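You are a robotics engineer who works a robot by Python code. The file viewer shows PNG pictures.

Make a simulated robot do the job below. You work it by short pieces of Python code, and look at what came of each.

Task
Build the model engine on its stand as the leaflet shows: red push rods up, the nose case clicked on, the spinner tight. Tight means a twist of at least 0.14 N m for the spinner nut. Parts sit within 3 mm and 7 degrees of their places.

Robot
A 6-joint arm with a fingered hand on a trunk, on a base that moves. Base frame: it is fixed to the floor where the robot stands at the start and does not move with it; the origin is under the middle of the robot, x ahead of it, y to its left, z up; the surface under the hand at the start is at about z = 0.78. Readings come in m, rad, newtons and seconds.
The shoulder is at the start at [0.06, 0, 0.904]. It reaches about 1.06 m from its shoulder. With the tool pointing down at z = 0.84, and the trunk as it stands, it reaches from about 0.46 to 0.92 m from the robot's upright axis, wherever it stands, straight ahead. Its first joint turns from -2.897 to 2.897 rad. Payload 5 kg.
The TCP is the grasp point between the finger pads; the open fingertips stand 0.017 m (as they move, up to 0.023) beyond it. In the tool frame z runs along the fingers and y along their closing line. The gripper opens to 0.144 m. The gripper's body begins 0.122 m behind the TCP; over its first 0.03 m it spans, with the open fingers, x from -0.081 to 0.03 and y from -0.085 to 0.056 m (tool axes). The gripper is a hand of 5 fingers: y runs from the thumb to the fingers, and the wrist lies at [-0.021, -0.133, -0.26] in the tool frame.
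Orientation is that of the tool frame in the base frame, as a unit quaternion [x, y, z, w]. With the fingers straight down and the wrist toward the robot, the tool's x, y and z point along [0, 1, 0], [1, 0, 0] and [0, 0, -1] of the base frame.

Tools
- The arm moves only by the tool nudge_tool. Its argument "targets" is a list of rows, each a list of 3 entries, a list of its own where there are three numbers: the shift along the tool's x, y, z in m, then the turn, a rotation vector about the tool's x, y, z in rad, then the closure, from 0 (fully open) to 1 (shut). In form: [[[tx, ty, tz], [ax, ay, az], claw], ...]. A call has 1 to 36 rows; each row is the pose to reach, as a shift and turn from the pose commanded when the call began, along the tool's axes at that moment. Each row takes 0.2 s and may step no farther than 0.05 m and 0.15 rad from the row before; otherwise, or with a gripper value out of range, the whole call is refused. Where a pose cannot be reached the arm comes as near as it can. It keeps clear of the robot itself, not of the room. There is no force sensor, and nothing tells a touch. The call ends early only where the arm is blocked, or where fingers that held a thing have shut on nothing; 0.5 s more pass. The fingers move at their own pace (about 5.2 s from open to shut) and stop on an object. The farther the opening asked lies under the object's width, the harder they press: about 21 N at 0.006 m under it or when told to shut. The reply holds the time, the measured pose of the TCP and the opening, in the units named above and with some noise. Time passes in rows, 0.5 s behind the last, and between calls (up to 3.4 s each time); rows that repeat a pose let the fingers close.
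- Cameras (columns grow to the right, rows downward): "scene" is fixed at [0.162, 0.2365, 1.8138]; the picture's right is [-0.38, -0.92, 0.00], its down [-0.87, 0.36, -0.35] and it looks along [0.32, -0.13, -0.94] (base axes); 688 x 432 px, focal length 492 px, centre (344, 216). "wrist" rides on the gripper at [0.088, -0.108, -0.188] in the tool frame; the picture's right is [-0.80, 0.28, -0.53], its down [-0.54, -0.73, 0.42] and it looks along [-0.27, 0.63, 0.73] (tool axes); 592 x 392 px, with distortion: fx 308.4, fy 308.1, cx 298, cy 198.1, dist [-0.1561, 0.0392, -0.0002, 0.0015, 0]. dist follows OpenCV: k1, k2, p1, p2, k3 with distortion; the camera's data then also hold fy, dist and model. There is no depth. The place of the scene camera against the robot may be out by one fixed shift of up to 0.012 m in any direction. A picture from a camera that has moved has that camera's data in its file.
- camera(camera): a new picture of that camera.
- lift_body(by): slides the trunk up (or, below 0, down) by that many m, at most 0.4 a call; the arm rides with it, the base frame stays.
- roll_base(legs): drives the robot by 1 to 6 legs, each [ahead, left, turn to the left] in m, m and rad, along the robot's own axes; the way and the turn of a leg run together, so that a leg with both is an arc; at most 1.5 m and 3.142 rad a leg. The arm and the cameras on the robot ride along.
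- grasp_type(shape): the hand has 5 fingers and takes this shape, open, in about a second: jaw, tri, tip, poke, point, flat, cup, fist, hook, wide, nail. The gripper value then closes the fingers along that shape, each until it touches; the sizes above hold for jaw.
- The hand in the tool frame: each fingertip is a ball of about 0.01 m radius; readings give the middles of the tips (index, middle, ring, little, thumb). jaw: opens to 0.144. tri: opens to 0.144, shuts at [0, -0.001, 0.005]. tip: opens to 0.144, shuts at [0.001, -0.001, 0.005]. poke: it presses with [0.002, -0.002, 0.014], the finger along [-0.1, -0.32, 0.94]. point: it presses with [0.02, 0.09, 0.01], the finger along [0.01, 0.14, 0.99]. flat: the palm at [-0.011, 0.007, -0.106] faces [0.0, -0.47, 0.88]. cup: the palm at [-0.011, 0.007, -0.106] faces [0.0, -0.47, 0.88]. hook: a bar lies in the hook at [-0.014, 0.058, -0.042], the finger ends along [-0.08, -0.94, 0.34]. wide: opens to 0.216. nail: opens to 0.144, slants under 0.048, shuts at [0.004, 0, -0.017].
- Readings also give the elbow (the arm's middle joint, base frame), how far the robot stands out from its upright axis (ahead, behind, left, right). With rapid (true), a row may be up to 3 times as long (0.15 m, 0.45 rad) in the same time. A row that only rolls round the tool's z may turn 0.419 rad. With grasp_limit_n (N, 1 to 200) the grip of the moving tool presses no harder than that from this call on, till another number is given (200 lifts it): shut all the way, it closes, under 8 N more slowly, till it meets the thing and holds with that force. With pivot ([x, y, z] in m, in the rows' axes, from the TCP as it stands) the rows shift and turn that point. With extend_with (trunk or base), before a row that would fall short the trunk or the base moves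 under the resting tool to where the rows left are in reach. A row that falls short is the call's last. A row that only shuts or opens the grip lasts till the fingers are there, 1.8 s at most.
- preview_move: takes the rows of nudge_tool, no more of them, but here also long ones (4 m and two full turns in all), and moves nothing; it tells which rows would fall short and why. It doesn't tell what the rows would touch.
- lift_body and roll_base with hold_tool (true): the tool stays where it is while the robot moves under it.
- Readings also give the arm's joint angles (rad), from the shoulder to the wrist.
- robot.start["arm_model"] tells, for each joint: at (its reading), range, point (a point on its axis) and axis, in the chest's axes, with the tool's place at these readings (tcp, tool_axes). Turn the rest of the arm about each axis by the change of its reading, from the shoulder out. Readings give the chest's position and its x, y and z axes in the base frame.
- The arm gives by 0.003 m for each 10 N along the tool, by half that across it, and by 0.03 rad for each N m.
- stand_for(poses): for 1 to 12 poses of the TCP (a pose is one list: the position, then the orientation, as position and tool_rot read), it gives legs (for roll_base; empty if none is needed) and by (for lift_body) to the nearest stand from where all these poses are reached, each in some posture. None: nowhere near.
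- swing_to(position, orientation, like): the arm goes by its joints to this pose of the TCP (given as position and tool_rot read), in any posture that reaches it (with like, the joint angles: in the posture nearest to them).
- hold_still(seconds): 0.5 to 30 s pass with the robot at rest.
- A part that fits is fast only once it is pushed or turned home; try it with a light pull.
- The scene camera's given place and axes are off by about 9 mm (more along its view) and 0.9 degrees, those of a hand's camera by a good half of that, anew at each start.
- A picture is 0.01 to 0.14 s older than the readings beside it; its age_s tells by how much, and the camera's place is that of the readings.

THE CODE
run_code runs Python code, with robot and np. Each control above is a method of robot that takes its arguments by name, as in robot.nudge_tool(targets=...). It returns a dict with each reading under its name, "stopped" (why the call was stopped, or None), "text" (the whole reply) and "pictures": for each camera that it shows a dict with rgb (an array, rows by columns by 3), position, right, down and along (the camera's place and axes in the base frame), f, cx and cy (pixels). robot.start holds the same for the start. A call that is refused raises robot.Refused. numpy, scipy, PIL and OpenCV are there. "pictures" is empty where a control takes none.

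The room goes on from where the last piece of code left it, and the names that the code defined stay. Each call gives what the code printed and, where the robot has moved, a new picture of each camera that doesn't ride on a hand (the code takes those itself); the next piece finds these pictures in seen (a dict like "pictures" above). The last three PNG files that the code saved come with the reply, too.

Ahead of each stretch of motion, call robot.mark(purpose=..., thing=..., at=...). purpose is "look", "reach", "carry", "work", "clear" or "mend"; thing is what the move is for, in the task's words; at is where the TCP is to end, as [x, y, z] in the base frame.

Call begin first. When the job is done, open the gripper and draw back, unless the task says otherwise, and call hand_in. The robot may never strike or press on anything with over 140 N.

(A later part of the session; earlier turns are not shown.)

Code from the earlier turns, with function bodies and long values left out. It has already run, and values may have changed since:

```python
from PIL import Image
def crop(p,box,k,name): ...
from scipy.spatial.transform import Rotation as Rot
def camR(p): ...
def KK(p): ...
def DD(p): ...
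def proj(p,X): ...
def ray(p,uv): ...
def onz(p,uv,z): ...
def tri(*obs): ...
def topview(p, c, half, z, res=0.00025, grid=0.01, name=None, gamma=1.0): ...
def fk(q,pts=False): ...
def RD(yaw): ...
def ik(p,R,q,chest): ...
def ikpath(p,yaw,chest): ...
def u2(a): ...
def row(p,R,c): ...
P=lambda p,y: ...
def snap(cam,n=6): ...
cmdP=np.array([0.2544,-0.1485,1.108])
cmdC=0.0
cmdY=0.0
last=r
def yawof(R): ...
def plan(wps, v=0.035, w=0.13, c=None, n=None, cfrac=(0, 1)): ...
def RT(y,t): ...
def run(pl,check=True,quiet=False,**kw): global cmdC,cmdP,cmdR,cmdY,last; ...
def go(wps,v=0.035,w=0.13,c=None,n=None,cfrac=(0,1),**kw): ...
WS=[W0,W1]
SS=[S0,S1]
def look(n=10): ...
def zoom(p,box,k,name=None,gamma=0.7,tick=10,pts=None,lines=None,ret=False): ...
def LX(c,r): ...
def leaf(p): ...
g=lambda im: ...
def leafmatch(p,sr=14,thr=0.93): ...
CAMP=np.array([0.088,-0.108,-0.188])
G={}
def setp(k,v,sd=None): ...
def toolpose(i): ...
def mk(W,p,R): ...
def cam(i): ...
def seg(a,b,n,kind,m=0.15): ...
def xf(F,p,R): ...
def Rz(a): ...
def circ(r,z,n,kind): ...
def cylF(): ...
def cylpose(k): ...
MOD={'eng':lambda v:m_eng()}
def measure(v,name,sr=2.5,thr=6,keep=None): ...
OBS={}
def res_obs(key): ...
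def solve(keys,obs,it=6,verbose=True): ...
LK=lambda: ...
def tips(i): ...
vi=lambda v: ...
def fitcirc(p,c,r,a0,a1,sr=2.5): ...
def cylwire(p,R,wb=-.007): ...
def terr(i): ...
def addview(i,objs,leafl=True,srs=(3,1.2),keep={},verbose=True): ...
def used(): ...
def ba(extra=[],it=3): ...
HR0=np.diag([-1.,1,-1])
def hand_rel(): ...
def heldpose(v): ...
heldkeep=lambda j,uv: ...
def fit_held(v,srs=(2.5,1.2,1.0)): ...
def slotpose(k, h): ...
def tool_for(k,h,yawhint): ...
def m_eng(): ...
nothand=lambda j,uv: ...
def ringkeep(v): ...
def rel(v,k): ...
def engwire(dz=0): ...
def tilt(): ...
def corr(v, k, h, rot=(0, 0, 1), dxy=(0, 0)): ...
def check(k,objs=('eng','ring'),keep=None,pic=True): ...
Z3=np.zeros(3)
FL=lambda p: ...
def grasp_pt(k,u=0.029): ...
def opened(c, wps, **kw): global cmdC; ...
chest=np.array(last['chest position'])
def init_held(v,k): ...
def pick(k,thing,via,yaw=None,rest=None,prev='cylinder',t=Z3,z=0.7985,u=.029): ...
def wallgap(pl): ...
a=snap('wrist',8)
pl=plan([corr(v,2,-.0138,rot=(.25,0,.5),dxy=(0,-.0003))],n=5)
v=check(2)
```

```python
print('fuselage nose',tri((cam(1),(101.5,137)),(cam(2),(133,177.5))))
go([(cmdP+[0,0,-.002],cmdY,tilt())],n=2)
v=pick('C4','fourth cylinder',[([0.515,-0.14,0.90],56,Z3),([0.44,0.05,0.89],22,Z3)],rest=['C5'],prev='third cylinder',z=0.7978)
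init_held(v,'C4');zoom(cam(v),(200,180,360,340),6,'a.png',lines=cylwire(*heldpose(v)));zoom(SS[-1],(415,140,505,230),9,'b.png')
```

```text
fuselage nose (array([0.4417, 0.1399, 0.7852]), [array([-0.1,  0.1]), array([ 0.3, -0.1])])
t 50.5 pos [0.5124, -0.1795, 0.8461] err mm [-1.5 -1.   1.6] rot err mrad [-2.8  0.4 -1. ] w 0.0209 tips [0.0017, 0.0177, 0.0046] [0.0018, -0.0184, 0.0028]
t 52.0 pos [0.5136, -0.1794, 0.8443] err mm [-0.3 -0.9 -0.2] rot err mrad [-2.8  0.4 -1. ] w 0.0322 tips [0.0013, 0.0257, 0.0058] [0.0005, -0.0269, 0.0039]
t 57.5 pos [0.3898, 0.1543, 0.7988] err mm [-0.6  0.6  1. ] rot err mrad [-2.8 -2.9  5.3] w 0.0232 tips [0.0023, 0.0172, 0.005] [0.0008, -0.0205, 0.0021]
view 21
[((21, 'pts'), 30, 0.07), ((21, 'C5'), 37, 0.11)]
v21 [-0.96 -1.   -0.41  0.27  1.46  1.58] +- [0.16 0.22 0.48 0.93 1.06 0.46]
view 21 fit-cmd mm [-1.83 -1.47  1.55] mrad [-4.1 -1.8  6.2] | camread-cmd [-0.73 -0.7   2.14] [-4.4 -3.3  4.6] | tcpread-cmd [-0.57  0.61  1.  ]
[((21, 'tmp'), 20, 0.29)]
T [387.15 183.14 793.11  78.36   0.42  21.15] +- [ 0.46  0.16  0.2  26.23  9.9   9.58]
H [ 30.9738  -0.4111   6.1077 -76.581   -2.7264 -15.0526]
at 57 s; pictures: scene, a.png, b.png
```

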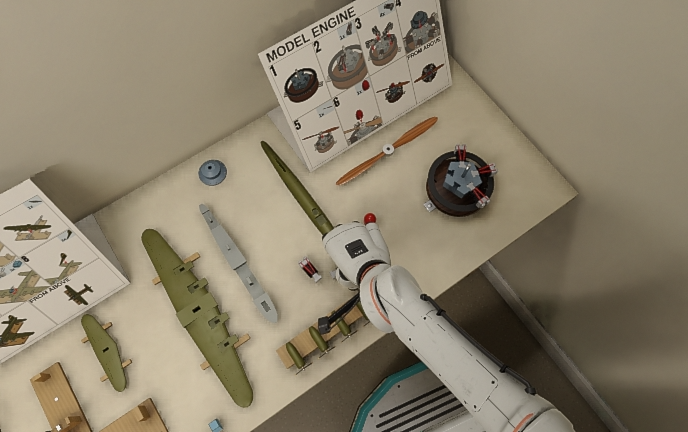

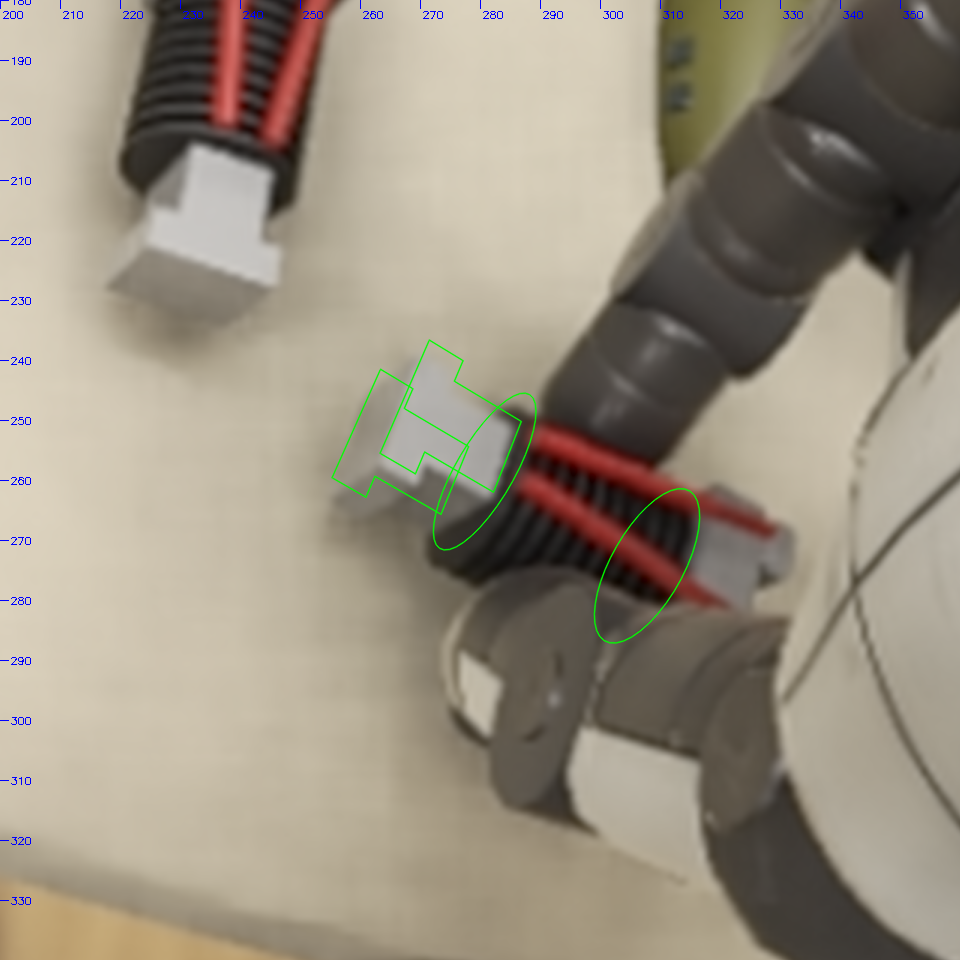

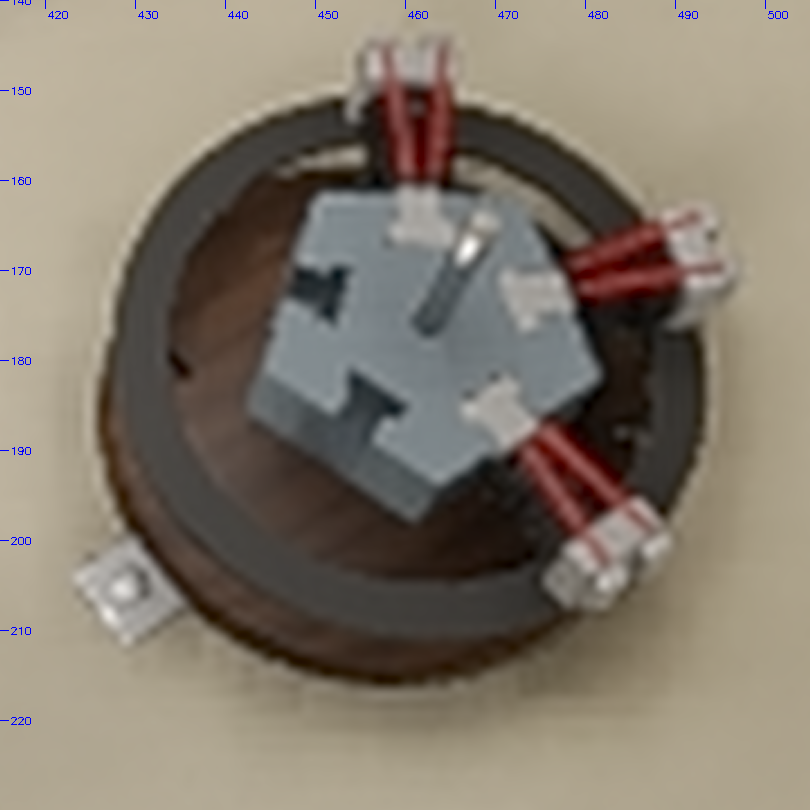

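```python
def init_held(v,k,keep=None,verbose=True):
    a,B=cylpose(k);tp=lambda:(G['T'][:3],B@Rot.from_rotvec(G['T'][3:]).as_matrix())
    MOD['tmp']=lambda v:xf(cylF(),*tp());best=None
    for dy in (-.003,-.0015,0,.0015):
      for yw in (-.06,0,.06):
        setp('T',np.r_[a,0,0,0],[.004,.004,.0002,.03,.01,.1]);G['T'][:3]+=B[:,1]*(dy-yw*.029);G['T'][5]=yw
        for sr in (2,1.2,1):
            OBS[(v,'tmp')]=measure(v,'tmp',sr,keep=keep or heldkeep,thr=4);solve(['T'],[(v,'tmp')],2,False)
        sc=np.exp(-res_obs((v,'tmp'))**2).sum()
        if best is None or sc>best[0]: best=(sc,G['T'].copy())
    G['T']=best[1];OBS.pop((v,'tmp'));p,R=toolpose(v);a2,B2=tp()
    setp('H',np.r_[R.T@(a2-p),Rot.from_matrix(R.T@B2@HR0.T).as_rotvec()],[.001,.001,.0004,.03,.02,.04]);print('score',best[0],'T',G['T']*1e3,'H',G['H']*1e3)
init_held(v,'C4');zoom(cam(v),(230,210,350,320),8,'a.png',lines=cylwire(*heldpose(v)))
p,y,t=tool_for(4,0.006,-150);print(p,y,t)
p=p+[.0015,.001,-.001];t=t*.7
pl=plan([(cmdP+[0,0,.04],cmdY),([0.40,0.06,0.885],-55),([0.425,-0.07,0.888],-135),(p,y,t)],v=0.025,w=0.13);print(len(pl))
print(robot.preview_move(targets=[row(p_,RT(y_,t_),c) for p_,y_,t_,c in pl])['text'])
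q=np.array(last['joint angles'])
for p_,y_,t_,c in pl[::3]+pl[-1:]:
    q,e=ik(p_,RT(y_,t_),q,chest);print(np.round(q,2),round(e,4),np.round(p_+RT(y_,t_)@CAMP,3))
```

```text
score 27.76381505280075 T [384.7894 183.063  793.1074 -14.3361  -2.6817  55.9228] H [ 30.9679  -2.7758   6.1063  16.1701  -5.5065 -49.6945]
[ 0.4377 -0.1139  0.864 ] -153.04550065212572 [-0.016   0.0059 -0.    ]
34
every row is in reach
fingertips at the last pose, as now bent (base frame): [[0.424, -0.124, 0.859], [0.438, -0.1, 0.944], [0.431, -0.077, 0.954], [0.423, -0.063, 0.962], [0.457, -0.106, 0.86]]
[-0.24 -0.1   0.    2.25 -0.47  0.43  0.4 ] 0.0 [0.28  0.239 0.994]
[-0.24 -0.14  0.    2.22 -0.44  0.52  0.32] 0.0 [0.28  0.239 1.022]
[-0.25 -0.16  0.    2.19 -0.52  0.6   0.41] 0.0 [0.288 0.24  1.042]
[-0.28 -0.15  0.    2.13 -0.81  0.84  0.81] 0.0 [0.326 0.237 1.061]
[-0.29 -0.08  0.    2.03 -1.01  1.16  1.12] 0.0 [0.387 0.213 1.072]
[-0.26  0.01  0.    1.93 -1.09  1.38  1.27] 0.0 [0.435 0.18  1.074]
[-0.23  0.11  0.    1.82 -1.14  1.59  1.37] 0.0 [0.475 0.141 1.075]
[-0.17  0.22  0.    1.67 -1.18  1.81  1.45] 0.0 [0.514 0.087 1.075]
[-0.09  0.35  0.    1.5  -1.22  2.05  1.51] 0.0 [0.545 0.017 1.076]
[-0.    0.47  0.    1.33 -1.28  2.27  1.53] 0.0 [ 0.563 -0.054  1.076]
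[ 0.07  0.57  0.    1.2  -1.32  2.41  1.55] 0.0 [ 0.572 -0.108  1.063]
[ 0.11  0.65  0.    1.12 -1.34  2.49  1.56] 0.0 [ 0.577 -0.141  1.05 ]
[ 0.11  0.65  0.    1.12 -1.34  2.49  1.56] 0.0 [ 0.577 -0.141  1.05 ]
at 57 s; pictures: scene, a.png
```

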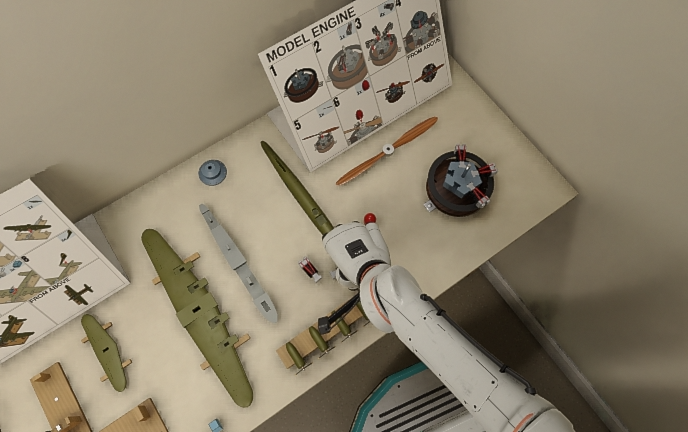

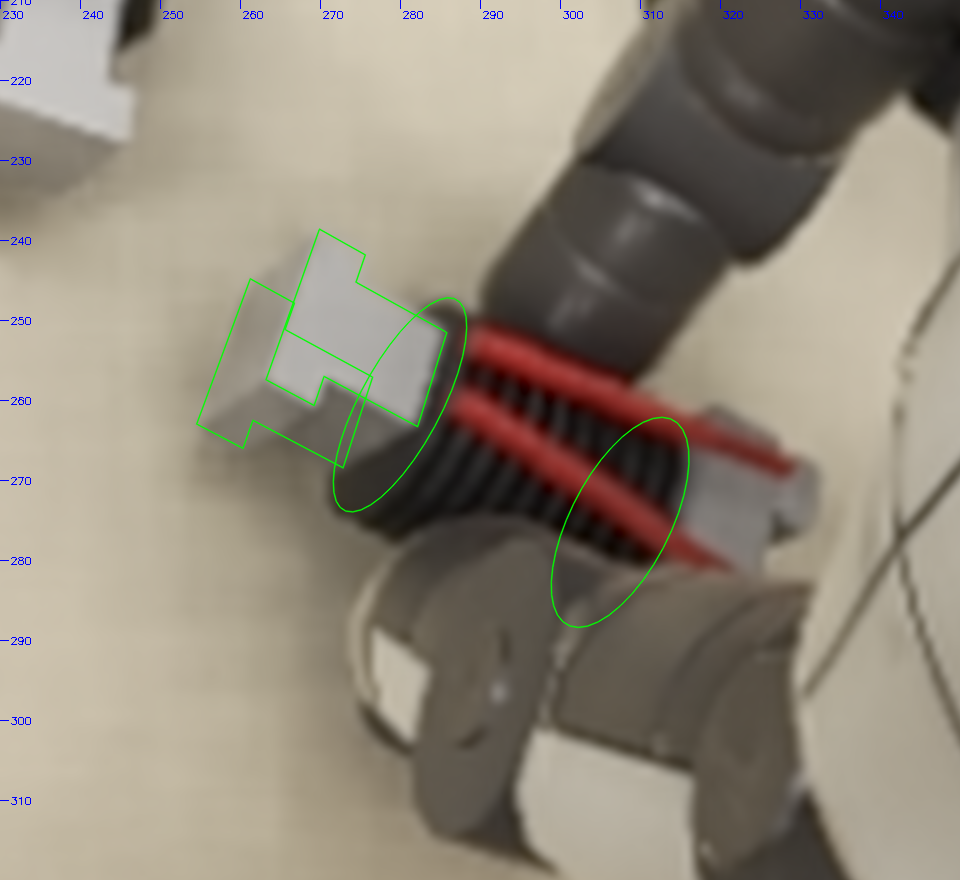

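```python
robot.mark(purpose='carry',thing='fourth cylinder',at=FL(tool_for(4,-.014,-150)[0]))
pl=plan([(cmdP+[0,0,.04],cmdY),([0.40,0.06,0.885],-55),([0.425,-0.07,0.888],-135),(p,y,t)],v=0.012,w=0.13);print(len(pl))
run(pl);v=check(4)
```

```text
36
t 65.2 pos [0.44, -0.1139, 0.8634] err mm [ 0.8 -1.   0.4] rot err mrad [-2.5 -3.6 -0.7] w 0.0209 tips [0.0008, 0.0166, 0.0057] [0.001, -0.0197, 0.0042]
view 22
[((22, 'eng'), 62, 0.11), ((22, 'ring'), 34, 0.08)]
v22 [-0.72 -0.34  0.29  0.05  2.15  0.78] +- [0.24 0.29 0.2  1.23 1.14 1.45]
view 22 fit-cmd mm [-2.02 -0.16  0.12] mrad [-4.   1.6 -1.8] | camread-cmd [-0.88  0.27 -0.47] [-4.1 -0.6 -2.6] | tcpread-cmd [ 0.82 -0.96  0.36]
[((22, 'held'), 31, 0.09)]
H [ 31.27  -2.41   6.11  21.09   1.06 -24.83] +- [ 0.19  0.26  0.38 13.71 16.29  9.54]
foot underside vs slot (radial,side,height) mm [0.64 0.28 5.12] roll,pitch,yaw deg [-0.37  0.46 -1.52]
at 65 s; pictures: scene, a.png
```

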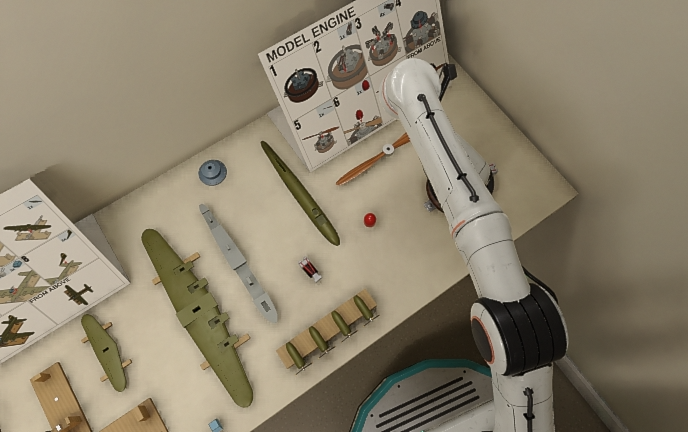

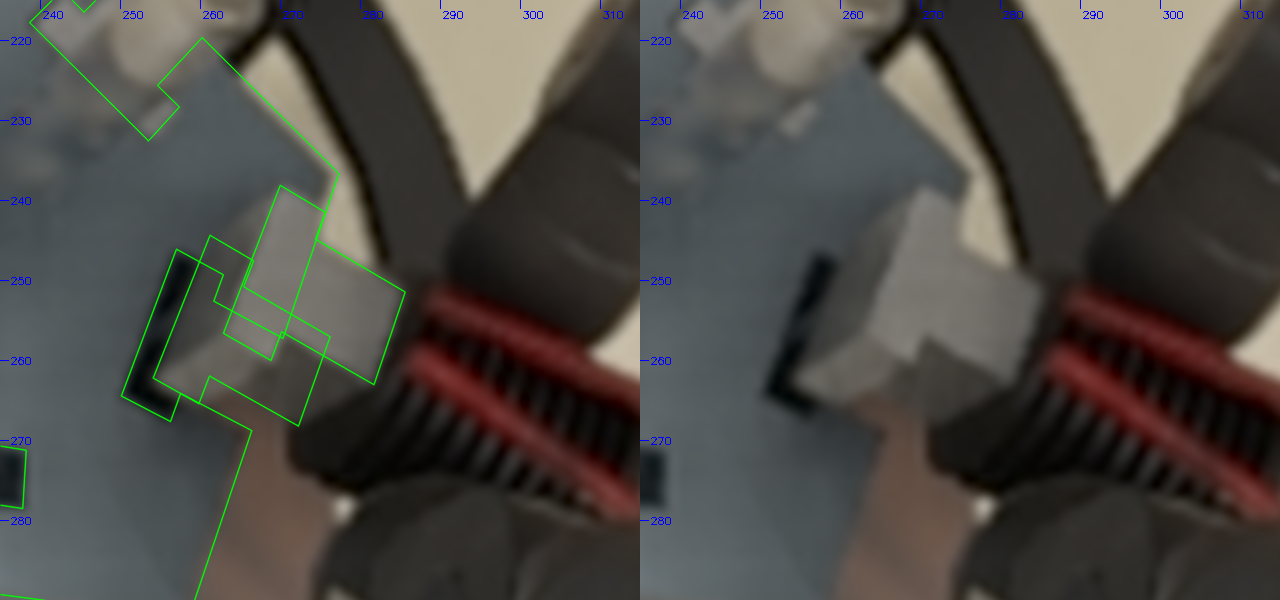

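```python
setp('H',G['H'],[.0007,.0007,.0003,.03,.02,.03])
go([corr(v,4,.0012,rot=(0,0,.8),dxy=(.0003,.0002))],n=3)
v=check(4)
```

```text
t 66.0 pos [0.4391, -0.1149, 0.8588] err mm [ 0.2 -1.4 -0.3] rot err mrad [-1.   2.7  1.3] w 0.0209 tips [0.0008, 0.0166, 0.0057] [0.001, -0.0197, 0.0042]
view 23
[((23, 'eng'), 61, 0.13), ((23, 'ring'), 36, 0.1)]
v23 [-1.37 -0.63 -1.09 -1.3   1.74  0.42] +- [0.23 0.29 0.2  1.25 1.11 1.43]
view 23 fit-cmd mm [-2.43 -0.41  0.53] mrad [-4.2  3.4  1.3] | camread-cmd [-0.72  0.52  1.4 ] [-2.9  1.7  0.9] | tcpread-cmd [ 0.16 -1.41 -0.31]
[((23, 'held'), 30, 0.07)]
H [ 31.26  -2.41   6.11  20.65   3.19 -26.08] +- [ 0.16  0.21  0.29 13.62 15.88  9.28]
foot underside vs slot (radial,side,height) mm [0.3  0.62 1.57] roll,pitch,yaw deg [-0.24  0.53 -0.05]
at 66 s; pictures: scene, a.png
```

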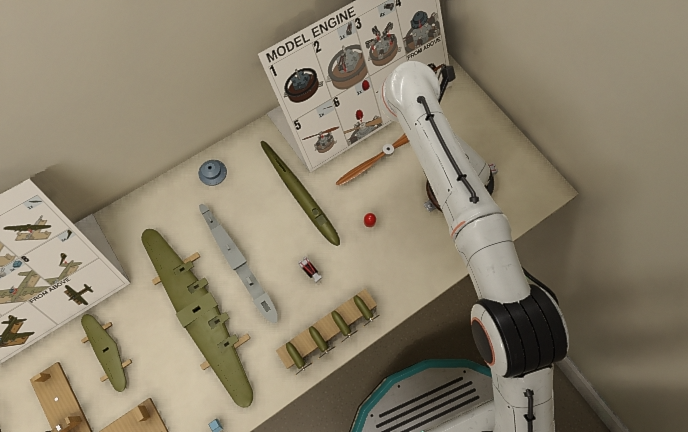

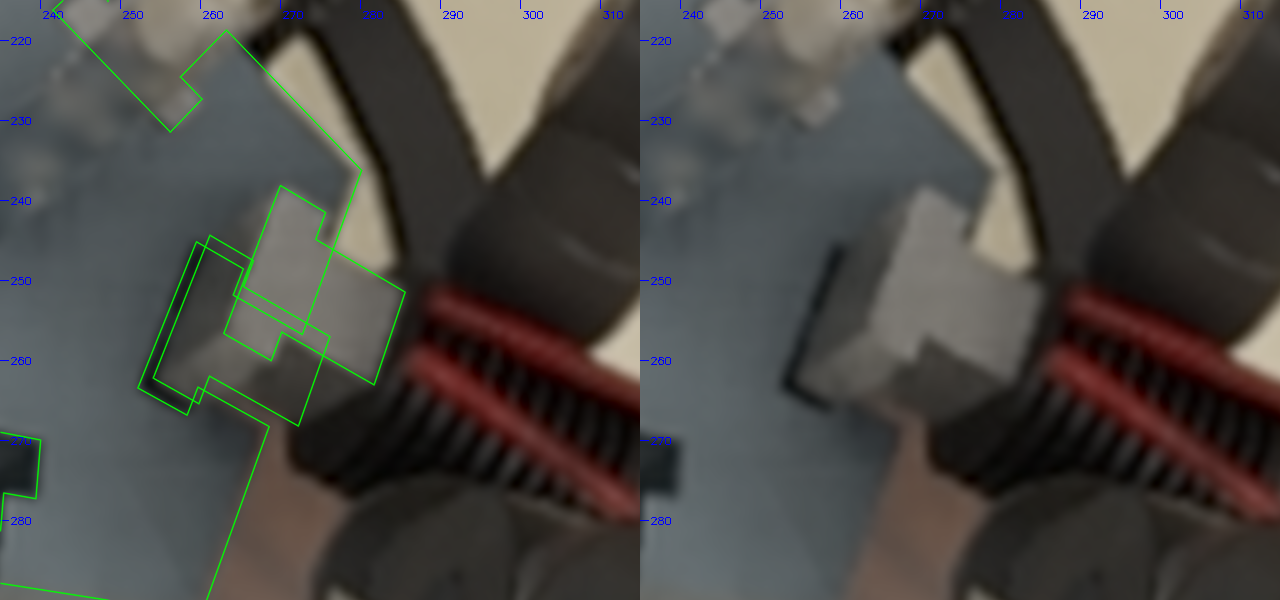

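```python
Hb=G['H'].copy()
run([corr(v,4,h,rot=(0,0,0),dxy=(.0002,.0003))+(cmdC,) for h in (.0007,-.0006,-.002)])
v=check(4);d,rv=rel(v,4)
if d[2]<-.0014 and abs(G['H'][4]-Hb[4])<.012:
    go([corr(v,4,-.0145,rot=(0,0,0),dxy=(d[0]*.7,d[1]*.7))],n=6);v=check(4)
```

```text
t 67.0 pos [0.4389, -0.1137, 0.8557] err mm [-0.4 -0.3  0.2] rot err mrad [-4.8  0.3  1.3] w 0.0209 tips [0.0008, 0.0166, 0.0057] [0.001, -0.0197, 0.0042]
view 24
[((24, 'eng'), 56, 0.14), ((24, 'ring'), 35, 0.09)]
v24 [ 0.24  0.73 -0.03  0.03  1.05 -0.45] +- [0.23 0.29 0.2  1.24 1.13 1.46]
view 24 fit-cmd mm [-2.43  0.06  1.11] mrad [-4.8  1.7  1.3] | camread-cmd [-2.49 -0.74  1.  ] [-4.9  0.7  1.8] | tcpread-cmd [-0.37 -0.28  0.16]
[((24, 'held'), 31, 0.1)]
H [30.37 -1.12  5.9   4.12 22.8   9.49] +- [ 0.18  0.21  0.29 13.21 16.99 10.08]
foot underside vs slot (radial,side,height) mm [ 1.37  1.26 -1.25] roll,pitch,yaw deg [ 0.65  1.74 -2.09]
foot underside vs slot (radial,side,height) mm [ 1.37  1.26 -1.25] roll,pitch,yaw deg [ 0.65  1.74 -2.09]
at 67 s; pictures: scene, a.png
```

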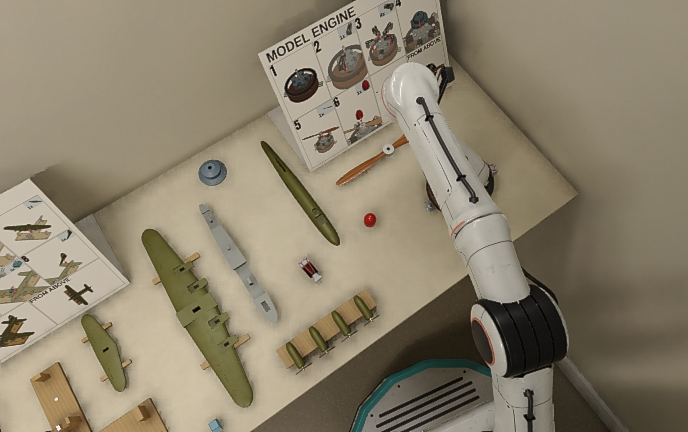

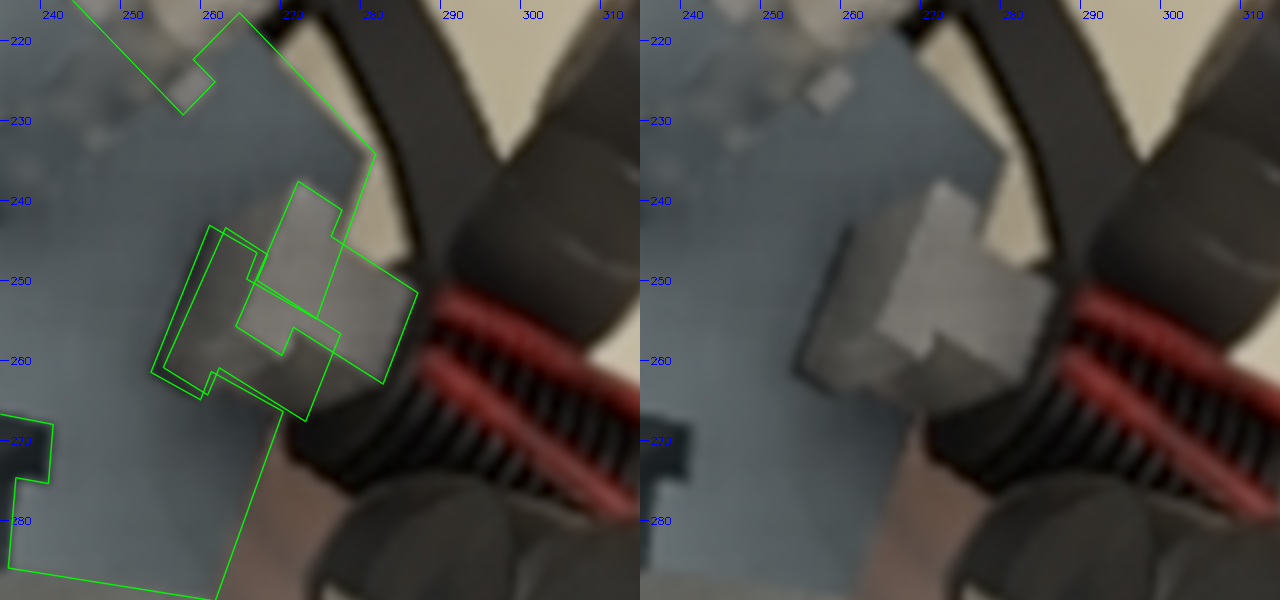

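```python
Hn=Hb.copy();Hn[2]=.0043;Hn[4]=.06
setp('H',Hn,[.0007,.0007,.0003,.03,.04,.03]);fit_held(v);rel(v,4)
Image.fromarray(np.hstack([zoom(cam(v),(240,225,300,280),11,lines=cylwire(*heldpose(v))[:2]+engwire(),ret=True,gamma=.55),zoom(cam(v),(240,225,300,280),11,ret=True,gamma=.55)])).save('a.png')
zoom(cam(v),(150,150,350,350),5,'b.png',lines=engwire(),pts=MOD['ring'](v)[:,:3],gamma=.55)
```

```text
[((24, 'held'), 30, 0.08)]
H [ 31.23  -2.06   4.26   9.58  68.93 -14.19] +- [ 0.21  0.21  0.29 13.24 24.61 13.97]
foot underside vs slot (radial,side,height) mm [0.17 0.41 0.17] roll,pitch,yaw deg [ 0.37  4.37 -0.71]
at 67 s; pictures: a.png, b.png
```

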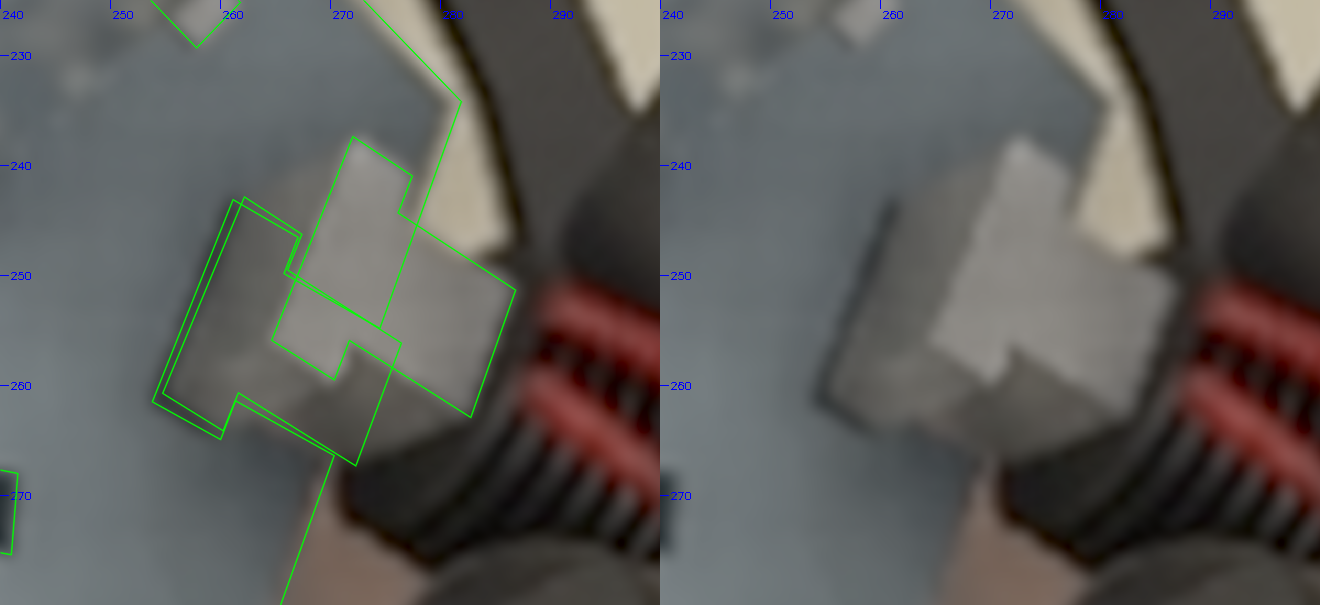

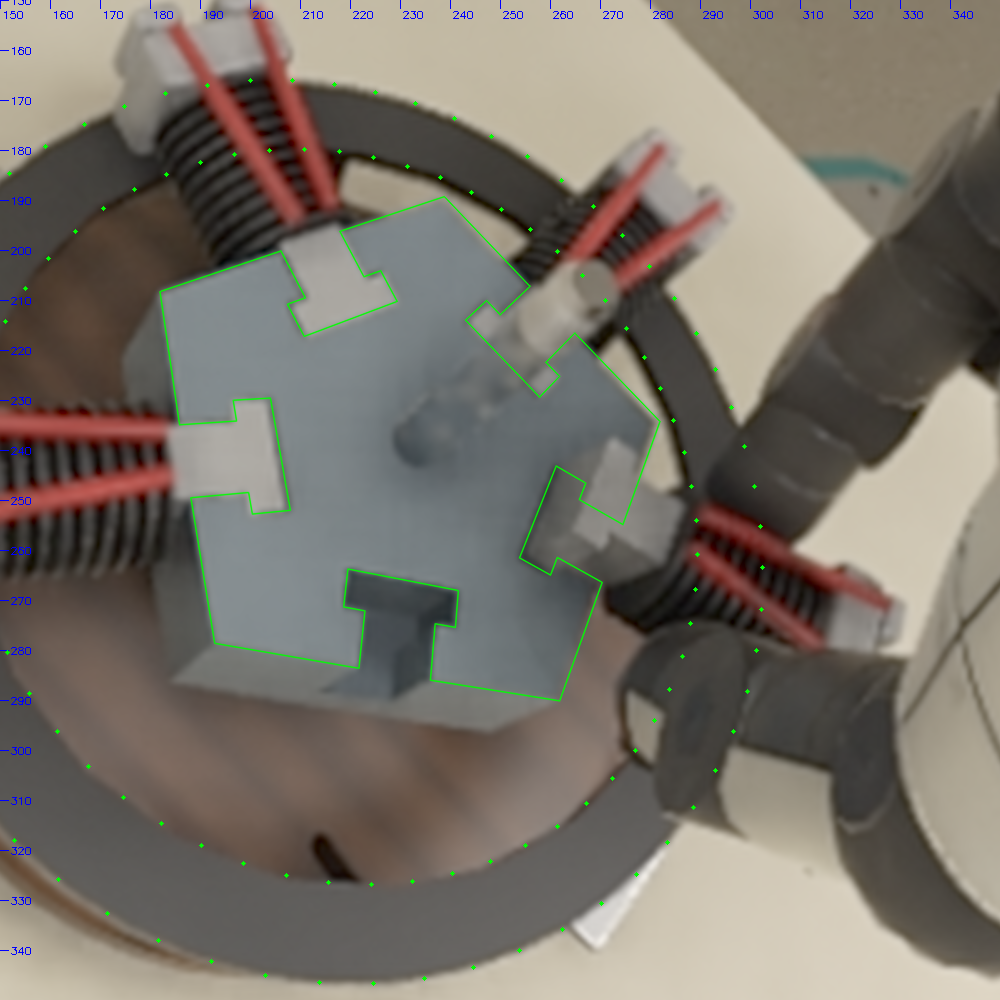

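```python
robot.mark(purpose='mend',thing='fourth cylinder',at=FL(tool_for(4,-.014,-150)[0]))
Rq=slotpose(4,0)[1]
go([(cmdP+Rq@[-.0004,-.0004,.0026],cmdY,tilt())],n=2)
# the part pivots about the pinch: tie its height to its pitch
def fit_pivot(v,H0,u=.030,keep=None):
    B0=Rot.from_rotvec(H0[3:]).as_matrix()@HR0;c0=H0[:3]+B0[:,0]*u
    setp('T',np.r_[c0,H0[3:]],[.0005,.0005,.0002,.03,.08,.04])
    def tp():
        B=Rot.from_rotvec(G['T'][3:]).as_matrix()@HR0;p,R=toolpose(v);return p+R@(G['T'][:3]-B[:,0]*u),R@B
    MOD['tmp']=lambda v:xf(cylF(),*tp())
    for sr in (2.5,1.5,1):
        OBS[(v,'tmp')]=measure(v,'tmp',sr,keep=keep or heldkeep,thr=4);solve(['T'],[(v,'tmp')],3,sr==1)
    OBS.pop((v,'tmp'));B=Rot.from_rotvec(G['T'][3:]).as_matrix()@HR0;G['H']=np.r_[G['T'][:3]-B[:,0]*u,G['T'][3:]]
fit_held=lambda v:fit_pivot(v,Hb)
v=check(4)
```

```text
t 67.8 pos [0.4391, -0.1154, 0.8592] err mm [-0.7 -1.8  1.1] rot err mrad [-0.3 -0.   1.3] w 0.0209 tips [0.0008, 0.0166, 0.0057] [0.001, -0.0197, 0.0042]
view 25
[((25, 'eng'), 56, 0.17), ((25, 'ring'), 35, 0.1)]
v25 [-0.89  0.34 -0.32 -0.52  2.05 -0.07] +- [0.23 0.29 0.2  1.25 1.14 1.47]
view 25 fit-cmd mm [-2.86 -0.55  0.89] mrad [-2.4  2.5  1.6] | camread-cmd [-1.59 -0.81  0.94] [-1.8  0.5  1.7] | tcpread-cmd [-0.72 -1.83  1.06]
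[((25, 'tmp'), 31, 0.06)]
T [  1.33  -1.78   6.23  11.61   7.33 -16.65] +- [ 0.34  0.18  0.19 12.93 20.   10.88]
foot underside vs slot (radial,side,height) mm [-0.19  0.48  1.02] roll,pitch,yaw deg [ 0.18  0.7  -0.58]
at 68 s; pictures: scene, a.png
```

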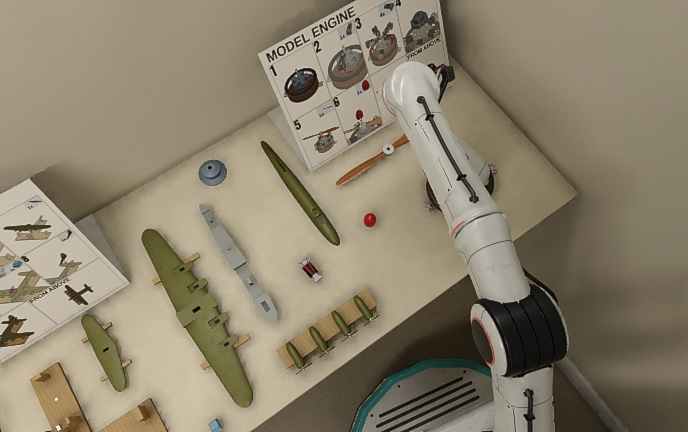

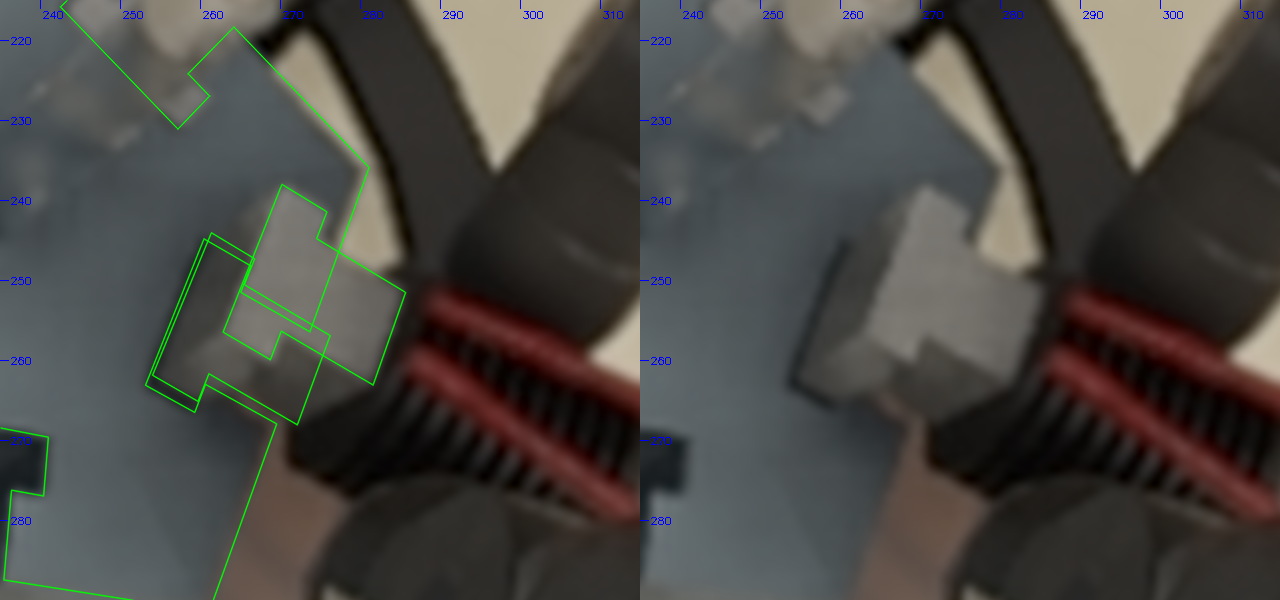

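```python
robot.mark(purpose='carry',thing='fourth cylinder',at=FL(tool_for(4,-.014,-150)[0]))
run([corr(v,4,h,rot=(0,0,0),dxy=(-.0004,-.0001))+(cmdC,) for h in (.0005,-.0007,-.002)])
v=check(4);d,rv=rel(v,4)
if d[2]<-.0012 and abs(G['H'][4]-Hb[4])<.02:
    go([corr(v,4,-.0145,rot=(0,0,0),dxy=(d[0]*.7,d[1]*.7))],n=6);v=check(4)
```

```text
t 68.7 pos [0.4389, -0.1154, 0.8549] err mm [-1.5 -1.9 -0.2] rot err mrad [-2.7  3.7 -1.5] w 0.0206 tips [0.0024, 0.0168, 0.0052] [0.001, -0.0197, 0.0042]
view 26
[((26, 'eng'), 54, 0.14), ((26, 'ring'), 36, 0.07)]
v26 [-1.09  0.35 -0.41 -0.23  2.57 -0.31] +- [0.23 0.29 0.2  1.25 1.13 1.47]
view 26 fit-cmd mm [-3.31 -0.89  0.82] mrad [-2.8  4.1 -0.2] | camread-cmd [-1.75 -1.24  0.88] [-2.6  1.5  0.1] | tcpread-cmd [-1.52 -1.93 -0.22]
[((26, 'tmp'), 30, 0.06)]
T [  1.32  -1.83   6.24  12.26  -6.4  -44.76] +- [ 0.34  0.18  0.19 13.09 20.26 10.73]
foot underside vs slot (radial,side,height) mm [-0.36 -0.23 -2.45] roll,pitch,yaw deg [ 0.23 -0.12  0.92]
foot underside vs slot (radial,side,height) mm [-0.36 -0.23 -2.45] roll,pitch,yaw deg [ 0.23 -0.12  0.92]
t 70.0 pos [0.4395, -0.1137, 0.8436] err mm [-0.8 -0.3  0.5] rot err mrad [-2.7  3.7 -1.5] w 0.0206 tips [0.0024, 0.0168, 0.0052] [0.001, -0.0197, 0.0042]
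view 27
[((27, 'eng'), 55, 0.16), ((27, 'ring'), 38, 0.11)]
v27 [-0.33  0.1  -0.39  0.01  2.68 -0.11] +- [0.21 0.28 0.2  1.22 1.12 1.44]
view 27 fit-cmd mm [-2.83 -0.13  1.88] mrad [-3.1  4.   0.4] | camread-cmd [-2.01 -0.24  1.9 ] [-3.1  1.3  0.5] | tcpread-cmd [-0.81 -0.29  0.53]
[((27, 'tmp'), 30, 0.08)]
T [  1.38  -1.66   6.23  20.13  10.13 -22.46] +- [ 0.34  0.18  0.19 13.4  20.11 10.98]
foot underside vs slot (radial,side,height) mm [ -0.01  -0.3  -13.  ] roll,pitch,yaw deg [-0.21  0.86 -0.31]
at 70 s; pictures: scene, a.png
```

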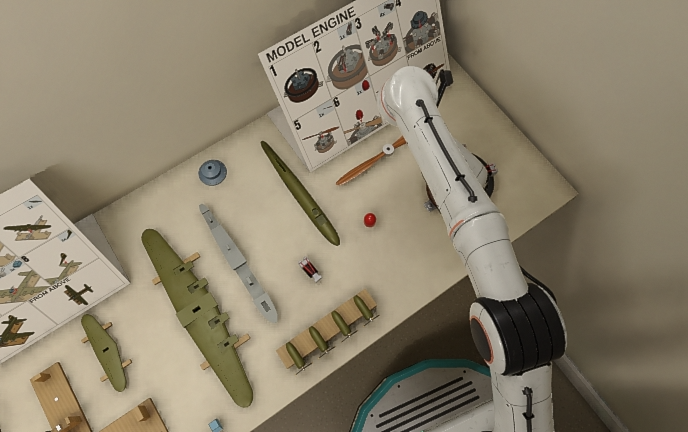

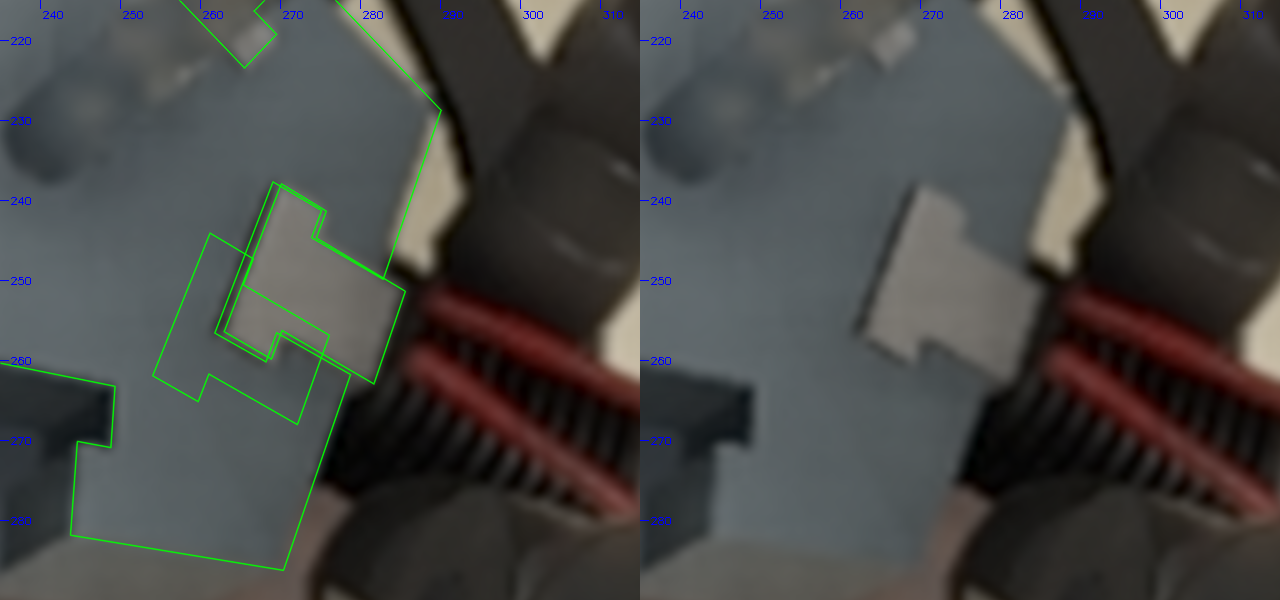

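```python
def opened(c,wps,**kw):
    global cmdC
    first=(cmdP.copy(),cmdY,tilt(),c);old=cmdC;cmdC=c;pl=plan(wps,**kw);cmdC=old;return first,pl
go([(cmdP+[0,0,-.001],cmdY,tilt())],n=1)
y5=np.degrees(G['C5'][2])-90
C5true=G['C5'].copy();G['C5'][:2]+=[.0015,.001]
v=pick('C5','fifth cylinder',[([0.425,-0.06,0.895],-138,Z3),([0.415,0.13,0.875],-88,Z3)],yaw=y5,rest=[],prev='fourth cylinder',z=0.7982,u=.0265)
G['C5']=C5true
init_held(v,'C5');zoom(cam(v),(230,200,370,330),7,'a.png',lines=cylwire(*heldpose(v)));zoom(SS[-1],(405,135,505,230),9,'b.png');crop(WS[v],(0,0,592,392),2,'c.png')
```

```text
t 70.5 pos [0.4406, -0.1143, 0.8448] err mm [ 0.3 -0.9  2.7] rot err mrad [-2.   1.  -0.4] w 0.0206 tips [0.0024, 0.0168, 0.0052] [0.001, -0.0197, 0.0042]
t 72.0 pos [0.441, -0.1137, 0.8428] err mm [ 0.7 -0.3  0.7] rot err mrad [-3.8  2.   1.3] w 0.0343 tips [0.0, 0.0278, 0.0068] [0.0, -0.0272, 0.0048]
t 78.1 pos [0.4128, 0.2186, 0.7986] err mm [-0.5 -1.4  0.4] rot err mrad [-2.  -0.3 -1.7] w 0.0193 tips [0.0023, 0.0176, 0.0045] [-0.0001, -0.0195, 0.004]
view 28
[]
v28 [0. 0. 0. 0. 0. 0.] +- [0.6 0.6 0.6 2.  2.  2. ]
view 28 fit-cmd mm [-2.18 -1.55  1.14] mrad [-1.8  0.  -2.4] | camread-cmd [-2.18 -1.55  1.14] [-1.8  0.  -2.4] | tcpread-cmd [-0.55 -1.42  0.4 ]
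score 21.642187555257177 T [387.9921 210.2196 793.1256 -19.2012  -3.6288  35.5139] H [ -24.5694    1.1076    6.2291   17.6556   27.3036 3103.565 ]
at 78 s; pictures: scene, a.png, b.png, c.png
```

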